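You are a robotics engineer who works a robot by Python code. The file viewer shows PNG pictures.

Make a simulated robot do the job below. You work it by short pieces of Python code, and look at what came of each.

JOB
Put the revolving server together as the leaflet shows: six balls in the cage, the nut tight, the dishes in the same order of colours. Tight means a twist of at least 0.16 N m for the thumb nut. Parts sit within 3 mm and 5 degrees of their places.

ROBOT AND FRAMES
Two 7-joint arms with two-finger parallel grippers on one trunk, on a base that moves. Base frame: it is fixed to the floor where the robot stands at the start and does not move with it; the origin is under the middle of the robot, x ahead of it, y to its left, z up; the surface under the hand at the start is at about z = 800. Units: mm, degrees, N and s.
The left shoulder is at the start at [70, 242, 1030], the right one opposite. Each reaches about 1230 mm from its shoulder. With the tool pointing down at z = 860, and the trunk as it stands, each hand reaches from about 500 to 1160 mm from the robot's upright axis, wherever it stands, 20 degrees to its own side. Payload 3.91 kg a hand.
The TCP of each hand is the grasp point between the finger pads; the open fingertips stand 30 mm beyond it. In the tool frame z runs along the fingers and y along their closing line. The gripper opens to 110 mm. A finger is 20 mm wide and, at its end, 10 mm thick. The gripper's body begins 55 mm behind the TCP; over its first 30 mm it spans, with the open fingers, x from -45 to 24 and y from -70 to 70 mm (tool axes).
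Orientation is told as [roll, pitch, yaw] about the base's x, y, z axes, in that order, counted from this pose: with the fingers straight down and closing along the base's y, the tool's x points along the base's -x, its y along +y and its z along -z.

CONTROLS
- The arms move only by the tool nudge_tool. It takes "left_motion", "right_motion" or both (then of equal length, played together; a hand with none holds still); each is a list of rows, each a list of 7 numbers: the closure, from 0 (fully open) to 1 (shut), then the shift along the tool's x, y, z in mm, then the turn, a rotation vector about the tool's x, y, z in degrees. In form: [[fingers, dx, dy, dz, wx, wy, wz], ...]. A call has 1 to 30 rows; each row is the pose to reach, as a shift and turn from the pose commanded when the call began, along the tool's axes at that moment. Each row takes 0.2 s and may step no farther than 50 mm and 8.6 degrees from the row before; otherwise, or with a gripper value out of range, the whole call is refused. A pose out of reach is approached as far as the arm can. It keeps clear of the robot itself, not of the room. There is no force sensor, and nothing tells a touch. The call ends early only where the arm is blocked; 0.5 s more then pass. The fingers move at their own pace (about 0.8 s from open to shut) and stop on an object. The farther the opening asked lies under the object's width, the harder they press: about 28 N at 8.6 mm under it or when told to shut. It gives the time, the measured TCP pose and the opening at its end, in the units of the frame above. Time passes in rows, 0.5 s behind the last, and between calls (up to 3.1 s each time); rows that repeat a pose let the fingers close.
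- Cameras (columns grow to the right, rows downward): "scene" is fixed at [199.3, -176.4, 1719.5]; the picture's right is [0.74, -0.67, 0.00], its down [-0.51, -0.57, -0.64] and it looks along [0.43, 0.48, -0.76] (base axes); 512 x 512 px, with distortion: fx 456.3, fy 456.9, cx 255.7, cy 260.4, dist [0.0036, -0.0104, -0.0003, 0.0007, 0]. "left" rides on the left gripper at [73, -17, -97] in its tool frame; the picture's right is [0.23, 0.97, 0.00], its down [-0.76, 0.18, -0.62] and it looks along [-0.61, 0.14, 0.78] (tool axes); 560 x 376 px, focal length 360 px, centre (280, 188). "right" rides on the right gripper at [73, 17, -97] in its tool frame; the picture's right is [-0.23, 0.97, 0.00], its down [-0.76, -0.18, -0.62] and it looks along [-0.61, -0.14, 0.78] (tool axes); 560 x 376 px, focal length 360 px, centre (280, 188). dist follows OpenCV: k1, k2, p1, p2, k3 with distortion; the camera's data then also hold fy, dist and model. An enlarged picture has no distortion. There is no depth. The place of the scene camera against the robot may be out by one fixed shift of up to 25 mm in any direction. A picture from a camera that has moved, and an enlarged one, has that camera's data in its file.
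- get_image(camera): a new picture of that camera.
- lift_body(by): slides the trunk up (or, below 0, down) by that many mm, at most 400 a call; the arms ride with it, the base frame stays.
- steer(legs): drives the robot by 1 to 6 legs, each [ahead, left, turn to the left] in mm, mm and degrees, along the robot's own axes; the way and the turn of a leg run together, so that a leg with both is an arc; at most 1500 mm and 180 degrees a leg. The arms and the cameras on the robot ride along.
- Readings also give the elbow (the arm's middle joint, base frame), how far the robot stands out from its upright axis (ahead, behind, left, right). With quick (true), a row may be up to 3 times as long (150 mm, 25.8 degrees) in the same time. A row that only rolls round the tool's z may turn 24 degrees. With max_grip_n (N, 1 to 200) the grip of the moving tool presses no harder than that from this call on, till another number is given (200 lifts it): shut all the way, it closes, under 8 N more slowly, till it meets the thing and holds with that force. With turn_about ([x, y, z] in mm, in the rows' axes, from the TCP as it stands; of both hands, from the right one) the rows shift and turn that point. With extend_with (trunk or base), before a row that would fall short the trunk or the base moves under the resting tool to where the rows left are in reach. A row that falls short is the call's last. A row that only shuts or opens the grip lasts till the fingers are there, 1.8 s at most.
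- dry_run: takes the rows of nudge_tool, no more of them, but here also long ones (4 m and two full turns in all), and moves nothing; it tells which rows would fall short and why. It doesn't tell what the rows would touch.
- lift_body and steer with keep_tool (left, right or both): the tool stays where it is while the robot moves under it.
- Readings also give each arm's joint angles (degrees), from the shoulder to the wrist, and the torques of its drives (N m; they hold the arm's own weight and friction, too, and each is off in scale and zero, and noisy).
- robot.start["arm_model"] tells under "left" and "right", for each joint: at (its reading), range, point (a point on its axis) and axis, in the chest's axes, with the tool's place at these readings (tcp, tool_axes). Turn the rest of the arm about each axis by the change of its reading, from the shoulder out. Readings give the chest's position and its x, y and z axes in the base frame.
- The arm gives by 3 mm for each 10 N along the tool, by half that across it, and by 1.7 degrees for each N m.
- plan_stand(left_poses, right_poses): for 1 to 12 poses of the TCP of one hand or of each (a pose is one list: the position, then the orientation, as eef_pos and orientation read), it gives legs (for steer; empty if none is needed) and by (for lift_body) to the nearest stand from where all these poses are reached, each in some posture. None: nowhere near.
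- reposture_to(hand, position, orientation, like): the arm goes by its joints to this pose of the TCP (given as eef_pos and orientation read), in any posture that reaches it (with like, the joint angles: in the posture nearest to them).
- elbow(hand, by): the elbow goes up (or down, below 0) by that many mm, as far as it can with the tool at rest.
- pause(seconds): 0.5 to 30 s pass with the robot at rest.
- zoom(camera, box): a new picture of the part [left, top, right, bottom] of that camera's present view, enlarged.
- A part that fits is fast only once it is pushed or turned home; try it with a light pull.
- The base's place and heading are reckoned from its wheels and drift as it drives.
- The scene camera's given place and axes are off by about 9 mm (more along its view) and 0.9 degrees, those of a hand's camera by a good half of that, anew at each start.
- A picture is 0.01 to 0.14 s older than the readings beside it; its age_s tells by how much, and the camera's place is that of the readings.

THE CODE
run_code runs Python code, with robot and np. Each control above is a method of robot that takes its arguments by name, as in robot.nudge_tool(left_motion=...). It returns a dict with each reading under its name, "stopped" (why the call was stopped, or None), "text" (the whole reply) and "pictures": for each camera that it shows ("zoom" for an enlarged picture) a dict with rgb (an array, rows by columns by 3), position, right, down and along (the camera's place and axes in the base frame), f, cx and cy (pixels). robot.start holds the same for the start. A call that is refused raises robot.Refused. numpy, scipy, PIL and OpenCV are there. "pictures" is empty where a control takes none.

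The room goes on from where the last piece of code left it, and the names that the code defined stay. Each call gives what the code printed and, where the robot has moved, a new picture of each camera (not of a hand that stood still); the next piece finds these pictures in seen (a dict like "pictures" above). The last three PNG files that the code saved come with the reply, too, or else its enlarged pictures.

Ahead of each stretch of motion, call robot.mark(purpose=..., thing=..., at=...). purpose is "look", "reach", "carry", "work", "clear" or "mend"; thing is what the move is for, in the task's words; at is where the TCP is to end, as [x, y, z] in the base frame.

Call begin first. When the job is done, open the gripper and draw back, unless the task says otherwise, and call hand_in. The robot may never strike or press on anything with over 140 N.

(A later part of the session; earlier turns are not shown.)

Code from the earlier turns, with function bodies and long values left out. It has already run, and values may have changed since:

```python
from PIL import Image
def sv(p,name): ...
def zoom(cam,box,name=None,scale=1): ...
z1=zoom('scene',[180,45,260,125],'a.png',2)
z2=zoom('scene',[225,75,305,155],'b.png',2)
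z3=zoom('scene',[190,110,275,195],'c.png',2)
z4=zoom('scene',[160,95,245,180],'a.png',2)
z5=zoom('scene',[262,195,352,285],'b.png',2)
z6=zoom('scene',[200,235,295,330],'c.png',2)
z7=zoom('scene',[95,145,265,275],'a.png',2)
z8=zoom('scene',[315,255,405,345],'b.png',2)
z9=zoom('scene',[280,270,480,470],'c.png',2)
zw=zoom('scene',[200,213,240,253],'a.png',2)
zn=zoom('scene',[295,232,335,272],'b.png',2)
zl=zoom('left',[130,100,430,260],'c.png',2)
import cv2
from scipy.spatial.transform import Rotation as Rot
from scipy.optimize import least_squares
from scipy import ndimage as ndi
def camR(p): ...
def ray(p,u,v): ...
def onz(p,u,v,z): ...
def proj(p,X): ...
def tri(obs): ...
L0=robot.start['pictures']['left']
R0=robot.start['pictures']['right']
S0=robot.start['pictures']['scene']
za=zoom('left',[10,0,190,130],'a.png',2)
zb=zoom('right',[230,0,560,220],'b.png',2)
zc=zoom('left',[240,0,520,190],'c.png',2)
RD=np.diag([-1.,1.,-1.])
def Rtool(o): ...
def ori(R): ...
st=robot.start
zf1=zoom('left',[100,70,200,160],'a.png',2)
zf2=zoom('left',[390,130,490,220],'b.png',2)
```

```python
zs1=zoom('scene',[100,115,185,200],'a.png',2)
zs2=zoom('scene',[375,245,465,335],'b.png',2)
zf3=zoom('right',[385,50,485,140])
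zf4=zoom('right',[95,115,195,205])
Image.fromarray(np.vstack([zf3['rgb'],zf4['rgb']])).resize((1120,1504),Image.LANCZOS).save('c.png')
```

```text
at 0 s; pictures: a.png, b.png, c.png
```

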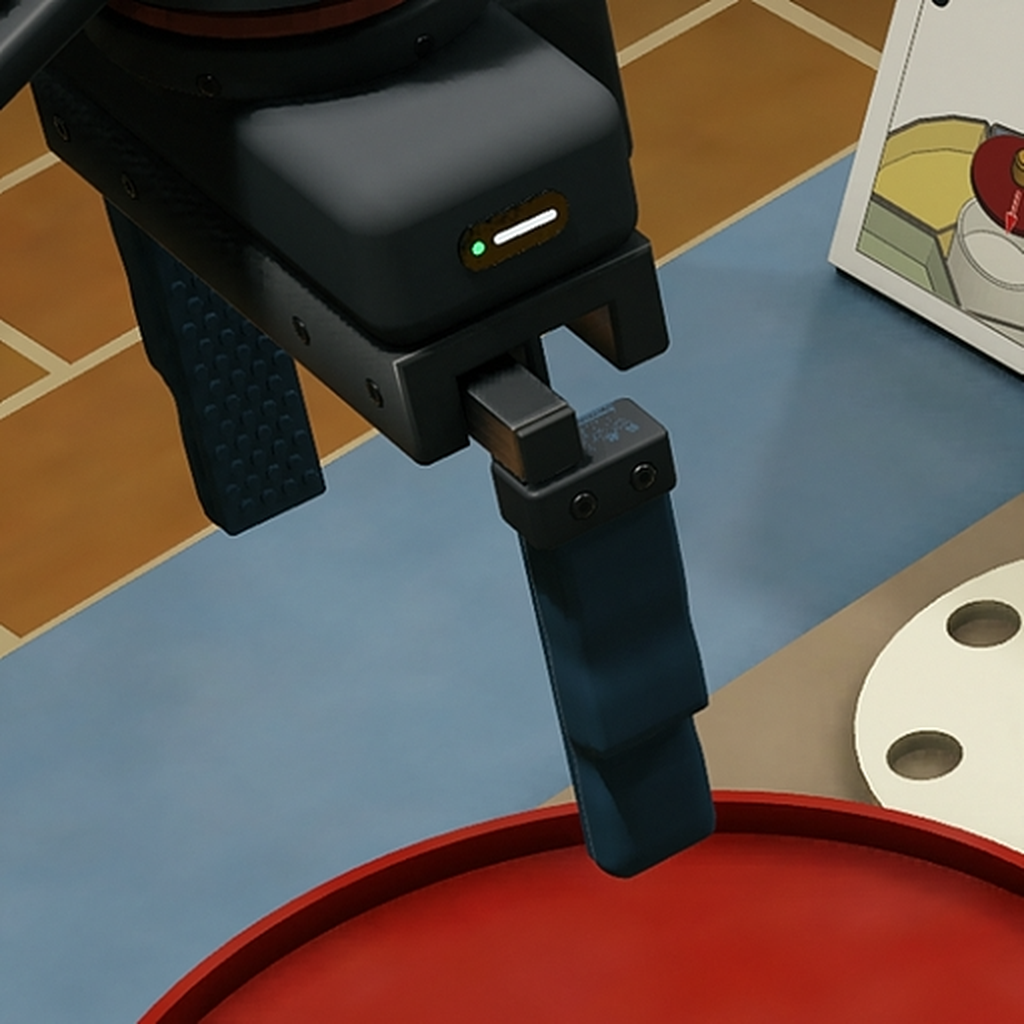

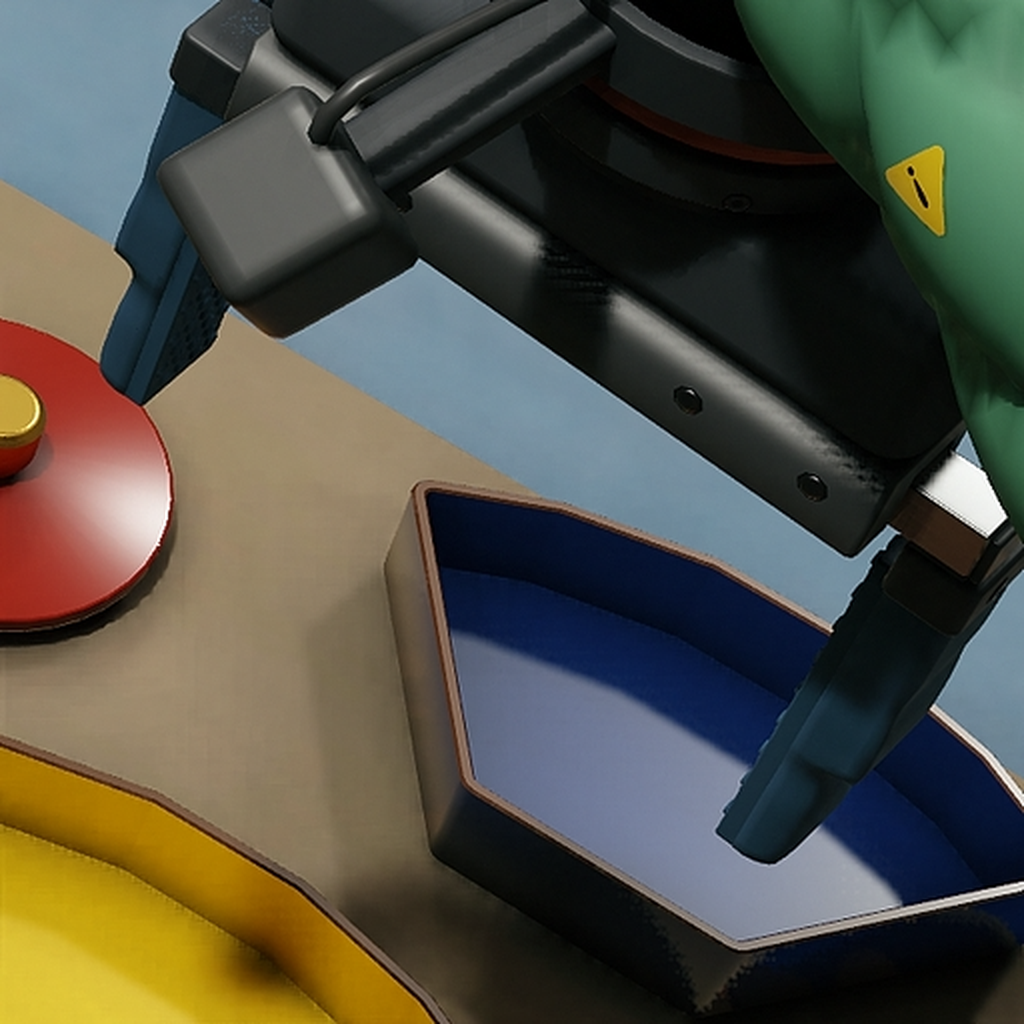

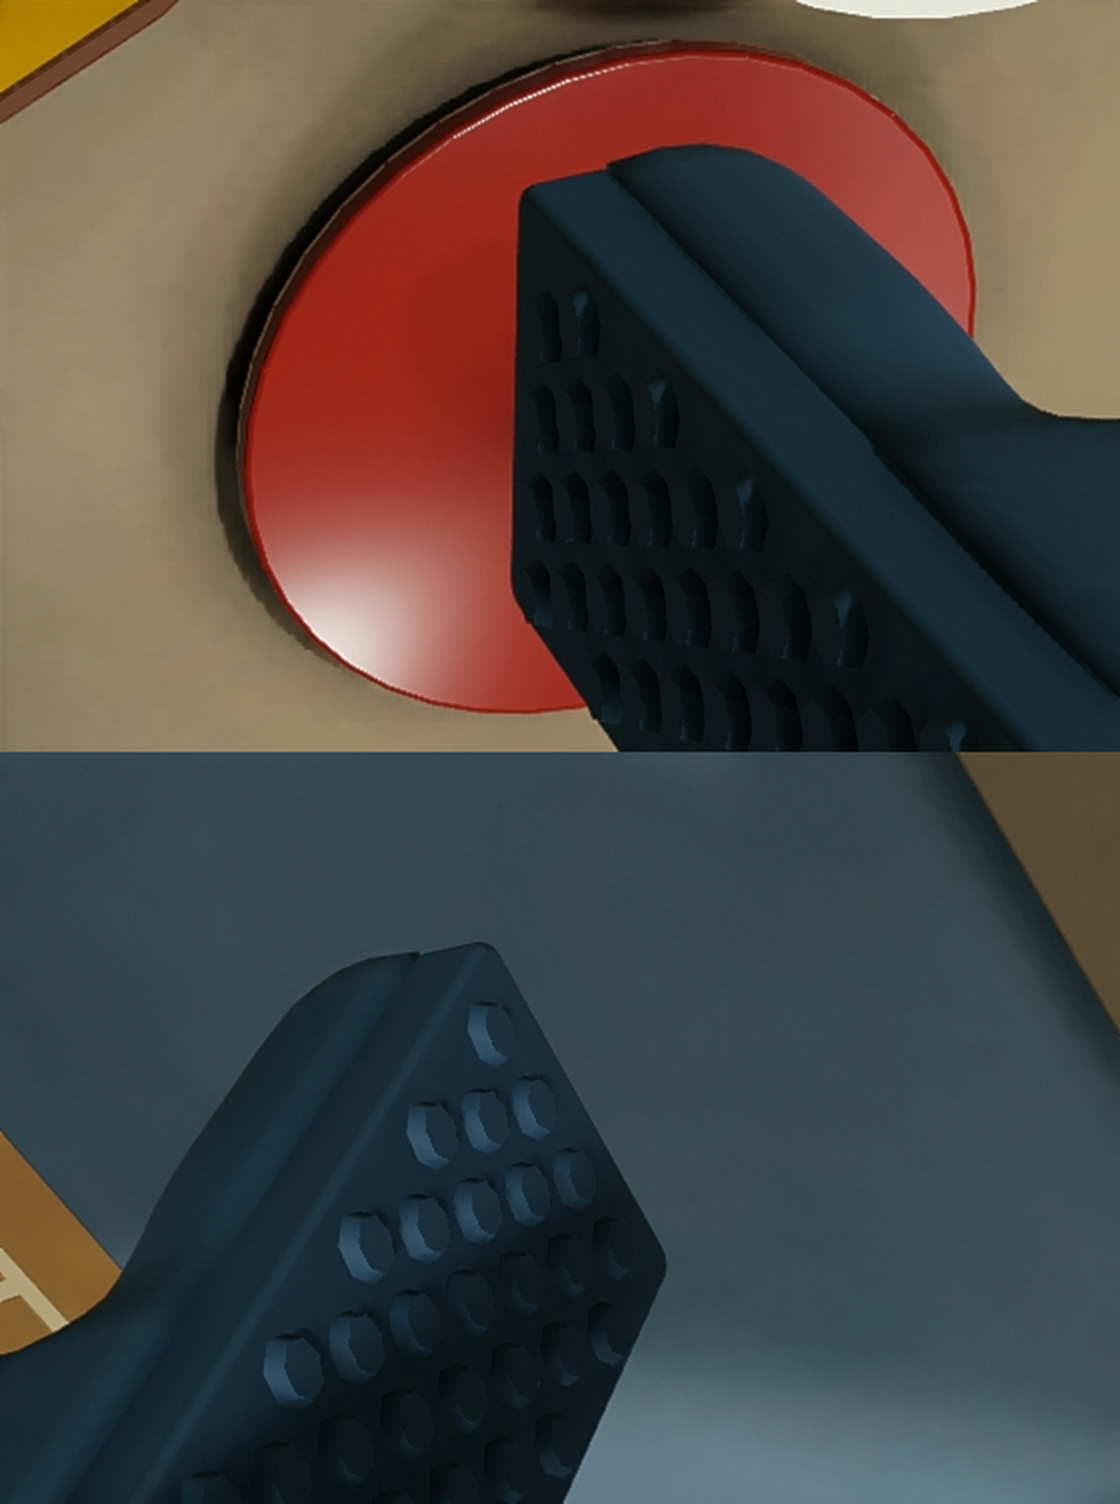

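```python
src='''
import numpy as np, cv2
from scipy.spatial.transform import Rotation as Rot
from scipy.optimize import least_squares
from scipy import ndimage as ndi
from PIL import Image
'''
PR={}   # name -> [value, prior mean, prior sigma]
def par(name,val,sig=1e3):
    val=np.atleast_1d(np.array(val,float)); PR[name]=[val.copy(),val.copy(),np.ones_like(val)*np.array(sig,float)]
def V(n): return PR[n][0]
par('scene',np.zeros(6),[18,18,18,.9,.9,.9]); par('left',np.zeros(6),[6,6,6,.5,.5,.5]); par('right',np.zeros(6),[6,6,6,.5,.5,.5])
par('fing',[10,30,0.3],[0.5,0.3,0.4])
def tag(p,cam,pose=None):
    p['cam']=cam; p['R0']=camR(p); p['t0']=np.array(p['position'],float); p['pose']=pose; return p
def rv(v): return cv2.Rodrigues(np.radians(np.asarray(v,float)))[0]
def cam(p):
    e=V(p['cam']); R=p['R0']@rv(e[3:]); t=p['t0']+p['R0']@e[:3]
    if p.get('pose') in PR:
        d=V(p['pose']); c=POSE[p['pose']][1]; Q=rv(d[3:]); R=Q@R; t=c+Q@(t-c)+d[:3]
    return R,t
def cproj(p,X):
    R,t=cam(p); q=(np.atleast_2d(X)-t)@R
    return np.stack([p['cx']+p['f']*q[:,0]/q[:,2],p['cy']+p['f']*q[:,1]/q[:,2]],1)
def crays(p,uv):
    R,t=cam(p); uv=np.atleast_2d(np.array(uv,float))
    d=np.stack([(uv[:,0]-p['cx'])/p['f'],(uv[:,1]-p['cy'])/p['f'],np.ones(len(uv))],1)@R.T
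    return t,d/np.linalg.norm(d,axis=1)[:,None]
def conz(p,uv,z):
    t,d=crays(p,uv); return t+d*((z-t[2])/d[:,2])[:,None]
def ctri(obs):
    A=np.zeros((3,3));b=np.zeros(3);rs=[]
    for p,u,v in obs:
        o,d=crays(p,[u,v]);d=d[0];M=np.eye(3)-np.outer(d,d);A+=M;b+=M@o;rs.append((o,M))
    X=np.linalg.solve(A,b); return X,[round(float(np.linalg.norm(M@(X-o))),2) for o,M in rs]
POSE={}
def addpose(name,r,h):
    POSE[name]=(Rtool(r[h+'_orientation']),np.array(r[h+'_eef_pos'],float),r[h+'_grip_width'])
    par(name,np.zeros(6),[.25,.25,.25,.06,.06,.06]); return name
def tpose(name):
    R,t,w=POSE[name]; d=V(name); return rv(d[3:])@R,t+d[:3],w
addpose('L0',st,'left');addpose('R0',st,'right')
for p in (z1,z2,z3,z4,z5,z6,z7,z8,z9,zw,zn,zs1,zs2): tag(p,'scene')
for p in (L0,zl,za,zc,zf1,zf2): tag(p,'left','L0')
for p in (R0,zb,zf3,zf4): tag(p,'right','R0')
RES={}  # name -> (params, fn)
def deps(p): return [p['cam']]+([p['pose']] if p.get('pose') else [])
def obs_f(p,pose,sx,sy,u,v,s=1.0,k=2):
    def fn():
        R,t,w=tpose(pose); f=V('fing')
        return (cproj(p,t+R@np.array([sx*f[0],sy*(w/2+f[2]),f[1]]))[0]-np.array([u,v])/k)/s
    RES[f"f_{p['cam']}_{pose}_{sx}_{sy}"]=(list(set(deps(p)+[pose,'fing'])),fn)
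def obs_p(p,name,u,v,s=1.0,k=2):
    if name not in PR: par(name,conz(p,[u/k,v/k],815)[0])
    RES[f"p_{name}_{p['cam']}_{p.get('pose')}"]=(deps(p)+[name],lambda:(cproj(p,V(name)[:3])[0]-np.array([u,v])/k)/s)
def solve(iters=12,verbose=False,only=None):
    used=sorted({n for d,_ in RES.values() for n in d}) if only is None else list(only)
    off={};k=0
    for n in used: off[n]=k;k+=len(V(n))
    for it in range(iters):
        H=np.zeros((k,k));g=np.zeros(k);cost=0
        for n in used:
            v,m,s=PR[n];i=np.arange(len(v))+off[n];H[i,i]+=1/s**2;g[i]+=(v-m)/s**2
        for nm,(d,fn) in RES.items():
            d=[n for n in d if n in off]
            if not d: continue
            r=fn();w=1/np.sqrt(1+(r/3)**2) if it>2 else np.ones(len(r));J=[];idx=[]
            for n in d:
                v=PR[n][0]
                for j in range(len(v)):
                    v[j]+=1e-3;J.append((fn()-r)/1e-3);v[j]-=1e-3;idx.append(off[n]+j)
            J=np.array(J).T;H[np.ix_(idx,idx)]+=J.T@(J*w[:,None]);g[idx]+=J.T@(r*w);cost+=(r*r*w).sum()
        dx=-np.linalg.solve(H,g)
        for n in used: PR[n][0]+=dx[off[n]:off[n]+len(V(n))]
        if np.abs(dx).max()<2e-3 and it>3: break
    C=np.linalg.inv(H); global SD
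    SD={n:np.sqrt(np.diag(C))[off[n]:off[n]+len(V(n))] for n in used}
    if verbose:
        for nm,(d,fn) in RES.items():
            r=fn(); print(nm,r if len(r)<4 else ('rms',round(float(np.sqrt((r**2).mean())),2),len(r)))
    return cost
def show(*names):
    for n in names: print(n,V(n),'+-',SD.get(n))
obs_f(zf1,'L0',1,-1,729,190,2);obs_f(zf1,'L0',-1,-1,714,545,2);obs_f(zf2,'L0',1,1,510,157,2);obs_f(zf2,'L0',-1,1,339,450,2)
obs_f(zf3,'R0',1,1,521,187,2);obs_f(zf3,'R0',-1,1,511,590,2);obs_f(zf4,'R0',1,-1,489,188,2);obs_f(zf4,'R0',-1,-1,669,514,2)
obs_f(zs1,'L0',1,1,233,537,1.5);obs_f(zs1,'L0',-1,1,326,490,1.5)
obs_f(zs2,'R0',1,1,143,405,1.5);obs_f(zs2,'R0',-1,1,216,341,2);obs_f(zs2,'R0',1,-1,716,830,1.5)
for n,a,b in [('p_washer',(zw,536,522),(zl,397,207)),('p_thole',(z7,357,550),(zc,544,369)),('p_hub',(z4,402,921),(zl,924,523)),('p_b1',(z5,114,135),(zl,283,538)),('p_b2',(z5,257,220),(zl,176,530)),('p_b3',(z5,404,307),(zl,70,522)),('p_tip',(z6,495,396),(za,444,442)),('p_mcL',(z4,364,692),(zl,1066,626)),('p_mcR',(z9,1016,266),(zb,68,722)),
  ('p_blue1',(zs2,423,486),(zb,489,562)),('p_blue2',(zs2,468,785),(zb,297,443)),('p_blue3',(zs2,738,947),(zb,111,504)),('p_blue4',(z9,969,265),(zb,61,686)),('p_y1',(z8,539,606),(zb,622,73)),('p_y4',(z9,715,378),(zb,72,295)),
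  ('p_w1',(z7,727,329),(zl,724,544)),('p_w2',(z7,722,434),(zl,620,431)),('p_w3',(z7,828,481),(zl,468,434)),('p_w4',(z7,978,442),(zl,377,547))]:
    obs_p(a[0],n,a[1],a[2],0.7);obs_p(b[0],n,b[1],b[2],0.7)
print(solve(verbose=True))
show('scene','left','right','fing',*[n for n in PR if n.startswith('p_')])
```

```text
f_left_L0_1_-1 [ 0.14 -0.28]
f_left_L0_-1_-1 [-0.2  -0.08]
f_left_L0_1_1 [-0.    0.56]
f_left_L0_-1_1 [ 0.04 -0.35]
f_right_R0_1_1 [-0.19 -0.51]
f_right_R0_-1_1 [0.12 0.69]
f_right_R0_1_-1 [0.   0.19]
f_right_R0_-1_-1 [ 0.1  -0.18]
f_scene_L0_1_1 [-0.25 -0.33]
f_scene_L0_-1_1 [0.48 0.17]
f_scene_R0_1_1 [0.14 0.04]
f_scene_R0_-1_1 [-0.44  0.81]
f_scene_R0_1_-1 [ 0.02 -0.42]
p_p_washer_scene_None [-0.06  0.08]
p_p_washer_left_L0 [-0.05  0.35]
p_p_thole_scene_None [ 0.28 -0.21]
p_p_thole_left_L0 [ 0.08 -0.2 ]
p_p_hub_scene_None [-0.11  0.33]
p_p_hub_left_L0 [0.05 0.59]
p_p_b1_scene_None [ 0.03 -0.08]
p_p_b1_left_L0 [-0.01 -0.16]
p_p_b2_scene_None [ 0.05 -0.13]
p_p_b2_left_L0 [-0.01 -0.24]
p_p_b3_scene_None [ 0.07 -0.16]
p_p_b3_left_L0 [-0.02 -0.31]
p_p_tip_scene_None [-0.34  0.38]
p_p_tip_left_L0 [-0.09  0.41]
p_p_mcL_scene_None [-0.01  0.06]
p_p_mcL_left_L0 [0.02 0.1 ]
p_p_mcR_scene_None [ 0.25 -0.34]
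p_p_mcR_right_R0 [-0.06 -0.35]
p_p_blue1_scene_None [-0.18  0.07]
p_p_blue1_right_R0 [-0.1   0.27]
p_p_blue2_scene_None [ 0.31 -0.08]
p_p_blue2_right_R0 [ 0.22 -0.43]
p_p_blue3_scene_None [-0.37  0.21]
p_p_blue3_right_R0 [-0.14  0.67]
p_p_blue4_scene_None [-0.13  0.15]
p_p_blue4_right_R0 [0.02 0.15]
p_p_y1_scene_None [-0.16 -0.17]
p_p_y1_right_R0 [-0.26  0.01]
p_p_y4_scene_None [ 1.07 -0.21]
p_p_y4_right_R0 [ 0.33 -0.58]
p_p_w1_scene_None [ 0.26 -0.77]
p_p_w1_left_L0 [-0.06 -0.69]
p_p_w2_scene_None [ 0.31 -0.63]
p_p_w2_left_L0 [ 0.   -0.58]
p_p_w3_scene_None [-0.14  0.29]
p_p_w3_left_L0 [0.   0.27]
p_p_w4_scene_None [-0.16  0.43]
p_p_w4_left_L0 [0.03 0.41]
9.937436322101885
scene [-5.93 10.68 -1.26 -0.5   0.64 -0.35] +- [4.65 4.47 1.41 0.27 0.26 0.08]
left [-12.41  -3.86  -3.9   -0.22  -0.16  -0.32] +- [0.87 0.71 0.8  0.24 0.29 0.08]
right [-0.95  4.07  7.5   0.37 -0.04  0.25] +- [0.84 0.66 0.68 0.25 0.29 0.11]
fing [ 9.63 29.99  0.46] +- [0.08 0.3  0.24]
p_washer [690.61 497.94 813.05] +- [1.58 1.83 1.77]
p_thole [583.78 649.89 834.46] +- [1.49 2.   2.46]
p_hub [779.91 735.38 829.15] +- [2.87 3.42 3.53]
p_b1 [858.18 475.38 821.45] +- [2.1  2.23 2.33]
p_b2 [863.48 430.35 821.96] +- [2.07 2.17 2.3 ]
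p_b3 [869.48 386.05 821.65] +- [2.07 2.12 2.31]
p_tip [628.01 324.91 863.63] +- [1.36 1.24 1.64]
p_mcL [841.65 836.13 810.55] +- [4.21 5.12 4.98]
p_mcR [ 964.07 -113.77  808.91] +- [3.   1.86 3.12]
p_blue1 [908.01  41.49 835.49] +- [6.04 1.83 7.44]
p_blue2 [849.65  -9.68 839.81] +- [2.27 1.08 3.06]
p_blue3 [857.   -67.13 840.61] +- [1.9  1.23 2.36]
p_blue4 [ 922.11 -101.89  839.7 ] +- [2.51 1.58 2.72]
p_y1 [769.54  81.84 840.35] +- [1.33 0.8  2.16]
p_y4 [792.31 -60.31 838.91] +- [1.48 1.09 2.36]
p_w1 [800.72 653.76 839.26] +- [2.54 2.67 2.93]
p_w2 [751.53 596.5  840.09] +- [2.04 2.2  2.46]
p_w3 [768.1  540.29 838.92] +- [1.93 2.05 2.25]
p_w4 [838.24 515.04 837.67] +- [2.15 2.19 2.38]
at 0 s; pictures: none, as the robot has not moved
```

```python
def circ3(c,ang,n=None):
    P=np.stack([c[0]+c[3]*np.cos(ang),c[1]+c[3]*np.sin(ang),np.full(len(ang),c[2])],1)
    if n is not None: P[:,2]+=(P[:,0]-c[0])*n[0]+(P[:,1]-c[1])*n[1]
    return P
def edge_at(p,uv,nrm,w=4,sign=0,ch=None,thr=4,sm=0.8):
    key=('g',sm)
    if key not in p: p[key]=ndi.gaussian_filter(p['rgb'].astype(float),(sm,sm,0))
    im=p[key];H,W=im.shape[:2];s=np.arange(-w,w+.01,.25);out=[];ids=[]
    for i,(q,n) in enumerate(zip(uv,nrm)):
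        pts=q+np.outer(s,n)
        if pts.min()<2 or pts[:,0].max()>W-2 or pts[:,1].max()>H-2: continue
        t=np.array([-n[1],n[0]])
        pr=sum(np.stack([ndi.map_coordinates(im[:,:,c],[pts[:,1]+k*t[1]-.5,pts[:,0]+k*t[0]-.5],order=1) for c in range(3)],1) for k in(-1,0,1))/3
        g=ndi.gaussian_filter1d(pr,2,axis=0,order=1,mode='nearest')*4
        m=np.linalg.norm(g,axis=1) if sign==0 else sign*(g@(np.array(ch) if ch is not None else np.ones(3)/1.732))
        j=int(np.argmax(m))
        if j<2 or j>len(s)-3 or m[j]<thr: continue
        dd=(m[j-1]-m[j+1])/(2*(m[j-1]-2*m[j]+m[j+1])-1e-9)
        out.append(q+n*(s[j]+dd*.25));ids.append(i)
    return np.array(out).reshape(-1,2),np.array(ids,int)
def cedges(p,c,a0=0,a1=360,N=72,tilt=None,**kw):
    ang=np.radians(np.linspace(a0,a1,N,endpoint=False))
    uv=cproj(p,circ3(c,ang,tilt));t=cproj(p,circ3(c,ang+1e-3,tilt))-uv;t/=np.linalg.norm(t,axis=1)[:,None]
    n=np.stack([t[:,1],-t[:,0]],1);n*=np.sign(((uv-cproj(p,c[:3]))*n).sum(1))[:,None]
    return edge_at(p,uv,n,**kw)[0]
def cres(p,uv,c,tilt=None):
    t,d=crays(p,uv);nn=np.array([0,0,1.]) if tilt is None else np.array([-tilt[0],-tilt[1],1.])
    P=t+d*(((np.array(c[:3])-t)@nn)/(d@nn))[:,None]
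    ang=np.arctan2(P[:,1]-c[1],P[:,0]-c[0])
    q=cproj(p,circ3(c,ang,tilt));tt=cproj(p,circ3(c,ang+1e-3,tilt))-q;tt/=np.linalg.norm(tt,axis=1)[:,None]
    return (uv-q)[:,0]*tt[:,1]-(uv-q)[:,1]*tt[:,0]
def fitc(p,uv,c,free=(0,1,3),fs=0.5):
    c=np.array(c,float);free=list(free)
    def f(x):
        cc=c.copy();cc[free]=x;return cres(p,uv,cc)
    s=least_squares(f,c[free],loss='cauchy',f_scale=fs);c[free]=s.x;return c,f(s.x)
def findc(p,c,w=6,free=(0,1,3),keep=1.0,**kw):
    for ww in (w,max(2.5,w/2),2.5):
        uv=cedges(p,c,w=ww,**kw);c,r=fitc(p,uv,c,free)
    ok=np.abs(r)<keep
    return c,uv[ok],float(np.sqrt((r[ok]**2).mean()))
def ov(p,name,circles=(),pts=(),lines=(),k=2,crop=None,gam=1.0):
    rgb=p['rgb'] if gam==1 else (255*(p['rgb']/255.)**gam).astype(np.uint8)
    im=cv2.resize(np.ascontiguousarray(rgb),None,fx=k,fy=k,interpolation=cv2.INTER_CUBIC)
    for c in circles:
        q=cproj(p,circ3(c,np.linspace(0,2*np.pi,120)))*k-.5
        cv2.polylines(im,[np.round(q*16).astype(np.int32)],False,(0,255,255),1,cv2.LINE_AA,4)
    for L in lines:
        q=cproj(p,np.array(L))*k-.5
        cv2.polylines(im,[np.round(q*16).astype(np.int32)],False,(0,255,0),1,cv2.LINE_AA,4)
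    for uv in pts:
        for q in np.atleast_2d(uv): cv2.circle(im,tuple(np.round((q*k-.5)*16).astype(int).tolist()),20,(255,0,255),-1,cv2.LINE_AA,4)
    if crop is not None: im=im[crop[1]:crop[3],crop[0]:crop[2]]
    if name: Image.fromarray(im).save(name)
    return im
def c3(p,pts,z,k=2):
    P=conz(p,np.array(pts)/k,z);A=np.c_[2*P[:,:2],np.ones(len(P))];s=np.linalg.lstsq(A,(P[:,:2]**2).sum(1),rcond=None)[0]
    return np.array([s[0],s[1],z,np.sqrt(s[2]+s[0]**2+s[1]**2)])
def zaxis(p,pts,xy,k=2,z0=800,z1=900):
    # height at which the circle through pts is centred on xy
    zs=np.linspace(z0,z1,401);e=[np.linalg.norm(c3(p,pts,z,k)[:2]-xy) for z in zs];i=int(np.argmin(e));return c3(p,pts,zs[i],k),e[i]
tip=V('p_tip')
print('base top',zaxis(z6,[(139,520),(495,809),(853,515),(495,238)],tip[:2]))
print('base top L',zaxis(za,[(92,160),(943,450),(672,2),(300,587)],tip[:2]))
print('base chamfer low',zaxis(z6,[(124,530),(495,835),(868,530)],tip[:2]))
print('base bottom',zaxis(z6,[(200,732),(495,854),(800,722)],tip[:2]))
print('shoulder',zaxis(z6,[(474,435),(495,449),(518,435)],tip[:2]))
print('post foot',zaxis(z6,[(474,510),(496,526),(518,510)],tip[:2]))
print('tip flat',c3(z6,[(482,396),(495,407),(509,396),(495,386)],tip[2]))
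th=V('p_thole')
print('tray rim out',zaxis(z7,[(46,585),(385,336),(655,510),(320,764)],th[:2]))
print('tray rim out L',zaxis(zc,[(94,370),(1042,215),(530,740),(252,2)],th[:2]))
print('tray rim in',zaxis(z7,[(57,585),(385,343),(645,510),(320,754)],th[:2]))
print('tray outer bottom',zaxis(z7,[(320,787),(100,705),(600,676)],th[:2]))
print('tray floor edge',zaxis(z7,[(385,358),(150,440),(590,420)],th[:2]))
print('hole',c3(zc,[(525,369),(562,369),(544,351),(544,387)],th[2]))
print('ring',zaxis(zc,[(431,385),(664,345),(560,257),(535,477)],th[:2]))
hb=V('p_hub')
print('hub top',c3(z4,[(355,925),(451,921),(403,892),(403,953)],hb[2]),'hole',c3(z4,[(379,921),(425,921),(402,907),(402,936)],hb[2]))
print('hub foot',zaxis(z4,[(358,955),(405,982),(452,950)],hb[:2]))
print('cage top',zaxis(z4,[(133,965),(400,781),(679,940),(200,848)],hb[:2]))
print('washer',c3(zw,[(443,524),(630,521),(536,453),(536,592)],813),c3(zw,[(484,524),(589,522),(536,484),(536,562)],813))
```

```text
base top (array([628.21, 324.71, 822.  ,  80.62]), np.float64(0.2821997259106287))
base top L (array([628.14, 325.04, 823.75,  80.4 ]), np.float64(0.17694473164067842))
base chamfer low (array([628.17, 324.69, 817.75,  84.36]), np.float64(0.2668622249964859))
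base bottom (array([628.34, 324.74, 808.25,  83.22]), np.float64(0.3680522293914276))
shoulder (array([628.2 , 324.7 , 851.25,   4.99]), np.float64(0.2830262412461899))
post foot (array([628.14, 324.8 , 822.75,   5.  ]), np.float64(0.17067873948129822))
tip flat [628.18 324.78 863.63   2.95]
tray rim out (array([583.71, 649.89, 843.75, 134.67]), np.float64(0.06729809904429415))
tray rim out L (array([583.77, 649.89, 843.25, 134.82]), np.float64(0.011101666710297492))
tray rim in (array([583.78, 649.76, 844.  , 129.71]), np.float64(0.13663087187040235))
tray outer bottom (array([583.84, 649.83, 826.25, 132.75]), np.float64(0.09274298462871476))
tray floor edge (array([585.56, 649.07, 835.75, 127.82]), np.float64(1.9688688872300724))
hole [583.97 649.77 834.46   5.63]
ring (array([583.66, 649.96, 837.5 ,  34.26]), np.float64(0.1359963162023771))
hub top [779.93 734.92 829.15  11.8 ] hole [779.93 735.37 829.15   5.64]
hub foot (array([779.76, 735.32, 819.75,  11.68]), np.float64(0.16455187875120994))
cage top (array([780.14, 735.3 , 819.75,  67.86]), np.float64(0.23968137514280177))
washer [690.69 497.94 813.     9.9 ] [690.62 497.86 813.     5.56]
at 0 s; pictures: none, as the robot has not moved
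```

```python
print('leaflet bl',conz(z4,[108/2,502/2],810),'br',conz(z3,[920/2,1005/2],810))
print('box corner',conz(z5,[585/2,168/2],808))
for i,q in enumerate([(114,135),(257,220),(404,307),(556,397),(711,489),(871,585)]): print('ball',i+1,conz(z5,np.array(q)/2,821.7))
print('ball r',c3(zn,[(669,155),(842,155),(755,70)],821.7), 'px dia',173/2/zn['f']*np.linalg.norm(V('p_b3')-cam(zn)[1]))
print('ring',c3(zn,[(637,200),(859,200),(748,272)],815))
print('nut',conz(zn,[390/2,489/2],823),conz(zn,[390/2,489/2],826))
for q in [(522,251),(622,231),(695,274),(668,342),(566,364),(492,318)]: 
    P=conz(z7,np.array(q)/2,819.75)[0]; d=P[:2]-hb[:2]; print('cage hole',P,np.linalg.norm(d).round(2),np.degrees(np.arctan2(d[1],d[0])).round(1))
print('hole r',c3(z4,[(422,822),(497,822),(460,799),(460,846)],819.75))
print('cup',c3(z8,[(133,400),(529,440),(310,260),(350,582)],865),'lid',c3(z8,[(473,315),(857,380),(630,199),(690,508)],820))
D={'green':[(52,278),(213,246),(327,319),(332,476)],'yellow':[(420,197),(431,342),(557,419),(715,378)],'salmon':[(403,434),(411,597),(543,694),(719,653)],'blue':[(674,91),(697,227),(819,298),(969,265)]}
for k,v in D.items(): print(k,conz(z9,np.array(v)/2,839.5)[:,:2].tolist())
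def ps(l=None,r=None):
    kw={}
    if l: kw['left_poses']=l
    if r: kw['right_poses']=r
    o=robot.plan_stand(**kw); return o['text']
print(ps(l=[[780,735,851,0,0,0],[628,325,860,0,0,0],[888,252,848,0,0,0],[584,782,865,0,0,0],[628,457,880,0,0,0],[690,498,841,0,0,0]],
         r=[[584,517,865,0,0,0],[628,192,880,0,0,0],[880,-35,855,0,0,90],[630,20,855,0,0,90],[628,325,900,0,0,0],[830,300,850,0,0,0]]))
```

```text
leaflet bl [[840.03 950.15 810.  ]] br [[892.88 535.42 810.  ]]
box corner [[948.43 398.73 808.  ]]
ball 1 [[857.95 475.17 821.7 ]]
ball 2 [[863.62 430.5  821.7 ]]
ball 3 [[869.37 385.98 821.7 ]]
ball 4 [[875.14 341.27 821.7 ]]
ball 5 [[880.8  296.97 821.7 ]]
ball 6 [[886.22 252.38 821.7 ]]
ball r [882.48 298.84 821.7    9.37] px dia 18.588816773351784
ring [881.66 297.82 815.    11.67]
nut [[818.17 289.74 823.  ]] [[816.05 288.16 826.  ]]
cage hole [773.57 787.19 819.75] 52.19 97.0
cage hole [821.39 766.52 819.75] 51.86 36.9
cage hole [828.14 715.25 819.75] 52.26 -22.7
cage hole [785.86 683.39 819.75] 52.33 -83.5
cage hole [738.53 703.37 819.75] 52.32 -142.3
cage hole [731.65 754.96 819.75] 52.08 157.9
hole r [820.94 766.69 819.75   9.52]
cup [757.22 131.55 865.    39.7 ] lid [854.44 112.07 820.    40.92]
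green [[615.9992081182882, 162.23540155009445], [680.644631639739, 126.61673256270112], [690.0560428762199, 68.71923110226922], [635.0770374344171, 18.520612660209707]]
yellow [[769.222923567054, 82.31640683648291], [714.7559542697785, 31.547901961289256], [725.4195540879037, -27.18453419180119], [791.3037221720982, -60.043816103937104]]
salmon [[671.7864674106521, 11.377830932402503], [618.3726546965746, -36.98105476634424], [625.6009147452407, -96.52296747291692], [690.3254831643408, -132.39032384518026]]
blue [[903.9078376743666, 41.306491067536825], [849.1340999108389, -10.128721135485307], [858.3303694584542, -67.23658500040136], [922.4297110195072, -101.86854935992903]]
legs: [[75.0, 75.0, 0.0]]
by: 0.0
at 0 s; pictures: scene
```

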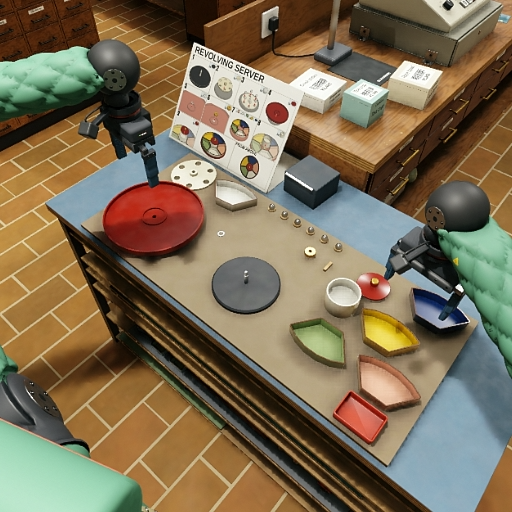

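```python
def ps1(h,p):
    o=robot.plan_stand(**{h+'_poses':[p]}); return (o.get('legs'),o.get('by'))
for p in [[780,735,851,0,0,0],[628,325,860,0,0,0],[888,252,848,0,0,0],[584,782,865,0,0,0],[628,457,880,0,0,0],[690,498,841,0,0,0],[790,580,850,0,0,-74],[790,580,850,0,0,106]]: print('L',p,ps1('left',p))
for p in [[584,517,865,0,0,0],[584,517,930,0,0,0],[628,192,880,0,0,0],[880,-35,855,0,0,90],[630,20,855,0,0,90],[628,325,900,0,0,0],[818,290,850,0,0,0],[700,380,880,0,0,90]]: print('R',p,ps1('right',p))
```

```text
L [780, 735, 851, 0, 0, 0] ([[75.0, 0.0, 0.0]], 0.0)
L [628, 325, 860, 0, 0, 0] ([], 0.0)
L [888, 252, 848, 0, 0, 0] ([], 0.0)
L [584, 782, 865, 0, 0, 0] ([], 0.0)
L [628, 457, 880, 0, 0, 0] ([], 0.0)
L [690, 498, 841, 0, 0, 0] ([], 0.0)
L [790, 580, 850, 0, 0, -74] ([], 0.0)
L [790, 580, 850, 0, 0, 106] ([], 0.0)
R [584, 517, 865, 0, 0, 0] ([[75.0, 75.0, 0.0]], 0.0)
R [584, 517, 930, 0, 0, 0] ([[0.0, 150.0, 0.0]], 0.0)
R [628, 192, 880, 0, 0, 0] ([], 0.0)
R [880, -35, 855, 0, 0, 90] ([], 0.0)
R [630, 20, 855, 0, 0, 90] ([], 0.0)
R [628, 325, 900, 0, 0, 0] ([], 0.0)
R [818, 290, 850, 0, 0, 0] ([[75.0, 75.0, 0.0]], 0.0)
R [700, 380, 880, 0, 0, 90] ([[75.0, 0.0, 0.0]], 0.0)
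at 0 s; pictures: scene
```

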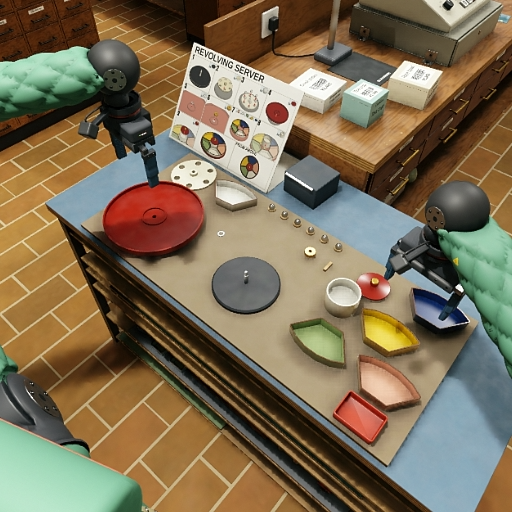

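```python
LAST=dict(st)
CMD={h:[Rtool(st[h+'_orientation']),np.array(st[h+'_eef_pos'],float),110.] for h in('left','right')}
def Ryaw(y,pitch=0,roll=0): return Rtool([roll,pitch,y])
def clo(w): return float(np.clip(1-w/110.,0,1))
def row(h,pos,R,w):
    R0,t0,_=CMD[h]; return [clo(w)]+(R0.T@(np.array(pos,float)-t0)).tolist()+Rot.from_matrix(R0.T@R).as_rotvec(degrees=True).tolist()
def dry(h,poses):
    rows=[row(h,p[:3],Ryaw(p[3]),110) for p in poses]
    o=robot.dry_run(**{h+'_motion':rows}); return o
o=dry('left',[[780,735,950,0],[780,735,851,0],[780,735,920,0],[628,325,920,0],[628,325,860,0],[888,252,848,0]]); print(o['text'],o.keys())
o=dry('right',[[584,517,960,0],[584,517,865,0],[584,517,930,0],[628,192,930,0],[628,192,880,0]]); print(o['text'])
o=dry('right',[[700,380,960,90],[700,380,865,90]]); print(o['text'])
print('table edge',conz(S0,[[48,207],[388,478],[430,512]],808))
```

```text
every row is in reach dict_keys(['stopped', 'text', 'every row is in reach', 'pictures'])
right hand would fall short: row 1, 2, 3 (row 1: joint 2 at its end (1 is at the shoulder); short by 11.0 mm and 0.0 degrees; another posture of the arm reaches the last pose; with extend_with the robot looks for a place from which the rows are in reach)
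right hand would fall short: row 1, 2 (row 1: joint 7 at its end (1 is at the shoulder); short by 69.0 mm and 15.0 degrees; another posture of the arm reaches the last pose; with extend_with the robot looks for a place from which the rows are in reach)
Traceback (most recent call last):
  File "code13", line 14, in <module>
    print('table edge',conz(S0,[[48,207],[388,478],[430,512]],808))
                       ~~~~^^^^^^^^^^^^^^^^^^^^^^^^^^^^^^^^^^^^^^^
  File "code9", line 31, in conz
    t,d=crays(p,uv); return t+d*((z-t[2])/d[:,2])[:,None]
        ~~~~~^^^^^^
  File "code9", line 27, in crays
    R,t=cam(p); uv=np.atleast_2d(np.array(uv,float))
        ~~~^^^
  File "code9", line 19, in cam
    e=V(p['cam']); R=p['R0']@rv(e[3:]); t=p['t0']+p['R0']@e[:3]
        ~^^^^^^^
KeyError: 'cam'
at 0 s; pictures: scene
```

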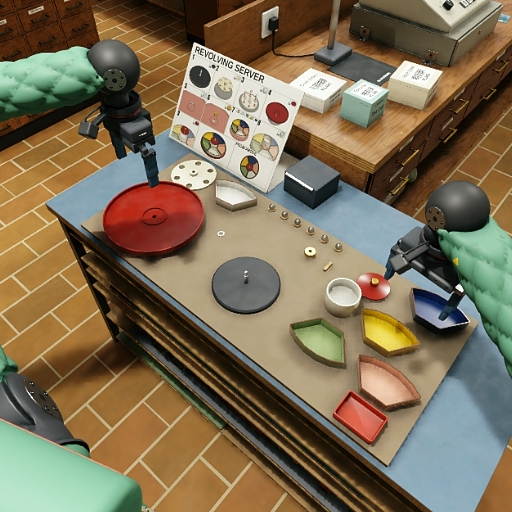

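```python
tag(S0,'scene')
print('table edge',conz(S0,[[48,207],[388,478],[430,512]],808))
print('cabinet',conz(S0,[[5,145],[100,100]],0))
def dryS(h,poses,sh):
    return dry(h,[[p[0]-sh[0],p[1]-sh[1],p[2],p[3]] for p in poses])['text'][:230]
for sh in [(0,200),(0,270),(40,270)]:
    print(sh)
    print(' L',dryS('left',[[780,735,950,0],[780,735,851,0],[628,325,920,0],[628,325,860,0],[888,252,848,0],[584,782,865,0],[628,457,880,0],[690,498,841,0]],sh))
    print(' R',dryS('right',[[739,-21,1058,0],[584,517,960,0],[584,517,865,0],[584,517,930,0],[628,192,930,0],[628,192,880,0]],sh))
    for y in (-90,90):
        print(' R dish',y,dryS('right',[[739,-21,1058,0],[880,-35,860,y],[650,-60,860,y],[628,325,900,y]],sh))
    print(' L nut',dryS('left',[[628,325,900,0],[628,325,885,90],[628,325,885,150]],sh))
    print(' L nut',dryS('left',[[628,325,900,0],[628,325,885,-90],[628,325,885,-150]],sh))
```

```text
table edge [[ 392.06  904.54  808.  ]
 [ 532.58 -181.73  808.  ]
 [ 542.77 -266.51  808.  ]]
cabinet [[ 625.46 2549.84    0.  ]
 [1314.9  2616.69    0.  ]]
(0, 200)
 L left hand would fall short: row 5, 6 (row 5: joint 1, 2 at its end (1 is at the shoulder); short by 153.0 mm and 0.0 degrees; another posture of the arm reaches the last pose; with extend_with the robot looks for a place from whic
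 R every row is in reach
 R dish -90 every row is in reach
 R dish 90 right hand would fall short: row 2, 3, 4 (row 2: joint 7 at its end (1 is at the shoulder); short by 121.0 mm and 45.0 degrees; another posture of the arm reaches the last pose; with extend_with the robot looks for a place from wh
 L nut left hand would fall short: row 3 (row 3: joint 2, 7 at its end (1 is at the shoulder); short by 2.0 mm and 45.0 degrees; another posture of the arm reaches the last pose; with extend_with the robot looks for a place from which th
 L nut every row is in reach
(0, 270)
 L left hand would fall short: row 5, 6 (row 5: joint 1, 2 at its end (1 is at the shoulder); short by 255.0 mm and 0.0 degrees; another posture of the arm reaches the last pose; with extend_with the robot looks for a place from whic
 R every row is in reach
 R dish -90 every row is in reach
 R dish 90 right hand would fall short: row 2, 3, 4 (row 2: joint 7 at its end (1 is at the shoulder); short by 135.0 mm and 50.0 degrees; another posture of the arm reaches the last pose; with extend_with the robot looks for a place from wh
 L nut left hand would fall short: row 3 (row 3: joint 2, 7 at its end (1 is at the shoulder); short by 2.0 mm and 54.0 degrees; another posture of the arm reaches the last pose; with extend_with the robot looks for a place from which th
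 L nut every row is in reach
(40, 270)
 L left hand would fall short: row 5, 6 (row 5: joint 1, 2 at its end (1 is at the shoulder); short by 236.0 mm and 0.0 degrees; another posture of the arm reaches the last pose; with extend_with the robot looks for a place from whic
 R every row is in reach
 R dish -90 every row is in reach
 R dish 90 right hand would fall short: row 2, 3, 4 (row 2: joint 7 at its end (1 is at the shoulder); short by 127.0 mm and 47.0 degrees; another posture of the arm reaches the last pose; with extend_with the robot looks for a place from wh
 L nut left hand would fall short: row 3 (row 3: joint 2, 7 at its end (1 is at the shoulder); short by 1.0 mm and 58.0 degrees; another posture of the arm reaches the last pose; with extend_with the robot looks for a place from which th
 L nut every row is in reach
at 0 s; pictures: scene
```

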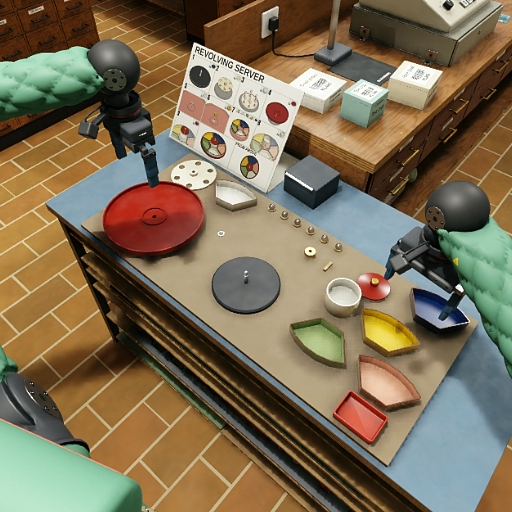

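```python
AM=st['arm_model']
def fk(h,q,full=False):
    m=AM[h];R=np.eye(3);t=np.zeros(3);pts=[];axs=[]
    for i in range(7):
        a=np.array(m['axis'][i]);a=a/np.linalg.norm(a);p=np.array(m['point'][i])
        pts.append(R@p+t);axs.append(R@a)
        Q=rv(a*(q[i]-m['at'][i]));t=t+R@(p-Q@p);R=R@Q
    T=R@np.array(m['tcp'])+t;A=R@np.array(m['tool_axes']).T
    return (T,A,np.array(pts),np.array(axs)) if full else (T,A)
CH=np.array(st['chest position']);CA=np.array(st['chest axes']).T
for h in AM:
    T,A,P,_=fk(h,AM[h]['at'],True);print(h,CA@T+CH,CA.T@T+CH,st[h+'_eef_pos'],CA@P[3]+CH,st[h+'_elbow'])
def ik(h,pos,R,q0,ch,iters=150,wz=0.):
    rg=np.array(AM[h]['range']);mid=rg.mean(1);hw=(rg[:,1]-rg[:,0])/2;q=np.array(q0,float)
    pc=CA@(np.array(pos)-ch);Rc=CA@R
    for it in range(iters):
        T,A,P,X=fk(h,q,True);e=np.r_[(pc-T)/300,Rot.from_matrix(Rc@A.T).as_rotvec()]
        J=np.vstack([np.cross(X,T-P).T/300,X.T]);Jp=J.T@np.linalg.inv(J@J.T+1e-4*np.eye(6))
        u=(q-mid)/hw;g=-u**7*0.15
        dq=Jp@e+(np.eye(7)-Jp@J)@g;dq*=min(1,0.2/np.abs(dq).max());q=np.clip(q+np.degrees(dq),rg[:,0],rg[:,1])
    T,A,P,X=fk(h,q,True)
    return q,np.linalg.norm(pc-T)+np.degrees(Rot.from_matrix(Rc@A.T).magnitude()),np.minimum(q-rg[:,0],rg[:,1]-q).min(),CA.T@P[3]+ch
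np.set_printoptions(precision=0)
for sh in [(0,220,0),(0,220,120),(0,220,200)]:
    ch=CH+sh;print(sh)
    for p in [[780,735,851,0],[628,325,860,0],[888,252,848,0],[584,782,865,0],[628,457,880,0]]:
        q,e,m,el=ik('left',p[:3],Ryaw(p[3]),[80,50,-70,90,100,-100,60],ch);print(' L',p,q,round(e,1),round(m),el)
    for p in [[739,-21,1058,0],[584,517,865,0],[584,517,930,0],[628,192,880,0],[880,-35,860,-90],[650,-60,860,-90],[628,325,900,-90]]:
        q,e,m,el=ik('right',p[:3],Ryaw(p[3]),AM['right']['at'],ch);print(' R',p,q,round(e,1),round(m),el)
np.set_printoptions(precision=2)
```

```text
left [ 503.21  526.57 1144.53] [ 501.39  525.83 1155.27] [511.5, 527.9, 1135.7] [  53.94  735.41 1256.7 ] [52.5, 733.0, 1254.8]
right [ 732.1   -24.38 1065.49] [ 731.5   -24.62 1076.31] [739.0, -21.4, 1058.2] [ 570.66 -451.44 1048.54] [569.3, -452.4, 1047.7]
(0, 220, 0)
 L [780, 735, 851, 0] [ 93.  66. -94.  95.  92. -89.  29.] 0.0 26 [ 324.  941. 1051.]
 L [628, 325, 860, 0] [ 99.  43. -99. 121.  95. -84.  78.] 0.0 23 [ 487.  803. 1102.]
 L [888, 252, 848, 0] [ 94.  23. -98.  80.  96. -85.  56.] 0.0 30 [ 580.  644. 1077.]
 L [584, 782, 865, 0] [ 76.  87. -74. 117.  91. -92.  30.] 0.0 23 [ 134. 1001. 1033.]
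 L [628, 457, 880, 0] [100.  57. -99. 124.  95. -87.  66.] 0.0 20 [ 390.  897. 1093.]
 R [739, -21, 1058, 0] [ 118.   48. -104.  104.  -70.   93. -126.] 0.0 22 [ 417. -401. 1206.]
 R [584, 517, 865, 0] [101.  -1. -99.  97. -79.  80. -84.] 0.0 22 [ 600.   24. 1138.]
 R [584, 517, 930, 0] [107.  -1. -98.  96. -73.  80. -86.] 0.0 22 [ 586.   22. 1195.]
 R [628, 192, 880, 0] [ 103.   34. -101.  118.  -82.   82.  -97.] 0.0 26 [ 528. -294. 1133.]
 R [880, -35, 860, -90] [  97.   42. -101.   86.  -84.   86.  -46.] 0.0 29 [ 496. -354. 1084.]
 R [650, -60, 860, -90] [ 99.  60. -99. 121. -87.  87. -30.] 0.0 23 [ 369. -473. 1072.]
 R [628, 325, 900, -90] [ 105.   19. -101.  110.  -78.   80.   -2.] 0.0 34 [ 575. -167. 1167.]
(0, 220, 120)
 L [780, 735, 851, 0] [ 78.  65. -87.  93.  85. -83.  28.] 0.0 32 [ 327.  938. 1108.]
 L [628, 325, 860, 0] [ 86.  43. -98. 120.  82. -82.  78.] 0.0 24 [ 493.  801. 1124.]
 L [888, 252, 848, 0] [ 84.  23. -95.  79.  87. -82.  56.] 0.0 33 [ 581.  641. 1109.]
 L [584, 782, 865, 0] [ 63.  86. -74. 116.  84. -81.  30.] 0.0 28 [ 140. 1000. 1134.]
 L [628, 457, 880, 0] [ 85.  57. -95. 123.  83. -84.  66.] 0.0 21 [ 395.  896. 1130.]
 R [739, -21, 1058, 0] [ 106.   50. -101.  108.  -79.   89. -124.] 0.0 26 [ 431. -415. 1252.]
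 R [584, 517, 865, 0] [  90.   -1. -101.   96.  -91.   79.  -83.] 0.0 22 [ 611.   26. 1148.]
 R [584, 517, 930, 0] [  96.   -1. -100.   97.  -84.   79.  -83.] 0.0 22 [ 608.   25. 1208.]
 R [628, 192, 880, 0] [  91.   34. -101.  118.  -94.   81.  -96.] 0.0 26 [ 540. -294. 1154.]
 R [880, -35, 860, -90] [ 86.  41. -97.  85. -92.  82. -46.] 0.0 33 [ 500. -352. 1124.]
 R [650, -60, 860, -90] [ 83.  60. -95. 119. -98.  83. -30.] 0.0 25 [ 372. -471. 1115.]
 R [628, 325, 900, -90] [  93.   19. -102.  110.  -90.   79.    0.] 0.0 34 [ 593. -166. 1182.]
(0, 220, 200)
 L [780, 735, 851, 0] [ 69.  63. -84.  91.  81. -78.  28.] 0.0 37 [ 331.  930. 1146.]
 L [628, 325, 860, 0] [ 76.  42. -96. 118.  75. -81.  77.] 0.0 26 [ 486.  797. 1138.]
 L [888, 252, 848, 0] [ 77.  22. -93.  76.  81. -80.  55.] 0.0 35 [ 575.  632. 1129.]
 L [584, 782, 865, 0] [ 56.  84. -75. 114.  80. -75.  31.] 0.0 30 [ 154.  997. 1194.]
 L [628, 457, 880, 0] [ 75.  56. -93. 121.  76. -81.  66.] 0.0 23 [ 393.  891. 1153.]
 R [739, -21, 1058, 0] [  98.   51. -100.  109.  -86.   86. -123.] 0.0 29 [ 437. -419. 1281.]
 R [584, 517, 865, 0] [  82.   -1. -102.   94.  -98.   79.  -83.] 0.0 22 [ 605.   27. 1154.]
 R [584, 517, 930, 0] [  88.   -1. -101.   96.  -92.   79.  -83.] 0.0 22 [ 610.   26. 1214.]
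 R [628, 192, 880, 0] [  83.   34. -101.  116. -102.   79.  -96.] 0.0 28 [ 538. -290. 1169.]
 R [880, -35, 860, -90] [ 79.  40. -95.  83. -96.  79. -47.] 0.0 36 [ 500. -344. 1153.]
 R [650, -60, 860, -90] [  74.   59.  -93.  117. -104.   80.  -30.] 0.0 27 [ 372. -465. 1145.]
 R [628, 325, 900, -90] [  86.   19. -102.  108.  -97.   79.    0.] 0.0 36 [ 593. -164. 1191.]
at 0 s; pictures: none, as the robot has not moved
```

```python
bl=conz(z4,[108/2,502/2],810)[0];br=conz(z3,[920/2,1005/2],810)[0];e=(bl-br)/np.linalg.norm(bl-br)
for b,q in((bl,(194,42)),(br,(302,88))):
    t,d=crays(S0,q);print('leaflet top',t+d[0]*((b-t)@e)/(d[0]@e))
ch=CH+[0,220,0]
q1,_,_,_=ik('left',[770,735,950],Ryaw(0),[80,50,-70,90,100,-100,60],ch);print(q1)
q0=np.array(AM['left']['at'])
for s in np.linspace(0,1,9):
    T,A=fk('left',q0+(q1-q0)*s);print(CA.T@T+ch,ori(CA.T@A))
# circle observations for the calibration
CE={}
def obs_c(p,key,cfun,dep,s=0.5,neff=8,c0=None,**kw):
    c=cfun() if c0 is None else c0
    c,uv,rms=findc(p,c,**kw)
    CE[key]=(p,uv,cfun); sg=s*np.sqrt(max(1,len(uv)/neff))
    RES['c_'+key]=(deps(p)+list(dep),lambda:cres(p,uv,cfun())/sg)
    return c,len(uv),round(rms,2)
par('base',[628.1,324.8,823]);par('base_r',80.5)
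cb=lambda:np.r_[V('base'),V('base_r')]
par('tray',[583.8,649.9,843.5]);par('tray_r',134.8)
ct=lambda:np.r_[V('tray'),V('tray_r')]
par('cage',[780,735.3,819.7]);par('cage_r',67.9)
cc=lambda:np.r_[V('cage'),V('cage_r')]
print(obs_c(z6,'base_s',cb,['base','base_r'],w=3,a0=140,a1=330,sign=-1))
print(obs_c(za,'base_l0',cb,['base','base_r'],w=3,sign=-1))
print(obs_c(z7,'tray_s',ct,['tray','tray_r'],w=3,a0=-50,a1=130,sign=1,ch=[-.5,.8,.3]))
print(obs_c(zc,'tray_l0',ct,['tray','tray_r'],w=3,a0=-100,a1=130,sign=1,ch=[-.5,.8,.3]))
zcs=tag(zoom('scene',[151,132,236,217]),'scene');zcl=tag(zoom('left',[325,175,430,250]),'left','L0')
print(obs_c(zcs,'cage_s',cc,['cage','cage_r'],w=4,sign=-1))
print(obs_c(zcl,'cage_l0',cc,['cage','cage_r'],w=4,sign=-1))
Image.fromarray(np.hstack([ov(z6,None,[cb()],[CE['base_s'][1]]),ov(zcs,None,[cc()],[CE['cage_s'][1]])])).save('a.png')
Image.fromarray(np.hstack([ov(za,None,[cb()],[CE['base_l0'][1]]),ov(zcl,None,[cc()],[CE['cage_l0'][1]])])).save('b.png')
ov(z7,'c.png',[ct()],[CE['tray_s'][1]]);
```

```text
leaflet top [ 987.29  968.92 1070.35]
leaflet top [1023.56  552.07 1086.9 ]
[ 105.36   66.01 -100.24   94.99   97.24  -93.88   28.66]
[ 501.39  745.83 1155.27] [ 0.5  -1.27 -0.05]
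[ 505.49  804.32 1119.15] [-5.31 -2.49  5.58]
[ 521.47  839.94 1072.13] [-10.54  -2.35   8.93]
[ 551.01  851.66 1023.02] [-14.42  -1.46  10.  ]
[591.74 842.07 980.07] [-16.41  -0.4    9.15]
[638.73 817.   949.11] [-16.1    0.43   6.99]
[686.62 784.68 933.11] [-13.27   0.83   4.27]
[731.23 754.4  933.13] [-7.85  0.72  1.72]
[770.06 735.02 949.99] [-0. -0.  0.]
(array([627.86, 324.35, 823.  ,  80.65]), 72, 0.08)
(array([628.69, 324.57, 823.  ,  80.59]), 33, 0.19)
(array([583.91, 650.72, 843.5 , 134.5 ]), 64, 0.15)
(array([584.45, 650.3 , 843.5 , 134.29]), 59, 0.21)
(array([779.66, 734.79, 819.7 ,  67.73]), 63, 0.19)
(array([779.86, 735.35, 819.7 ,  67.57]), 63, 0.27)
at 0 s; pictures: c.png
```

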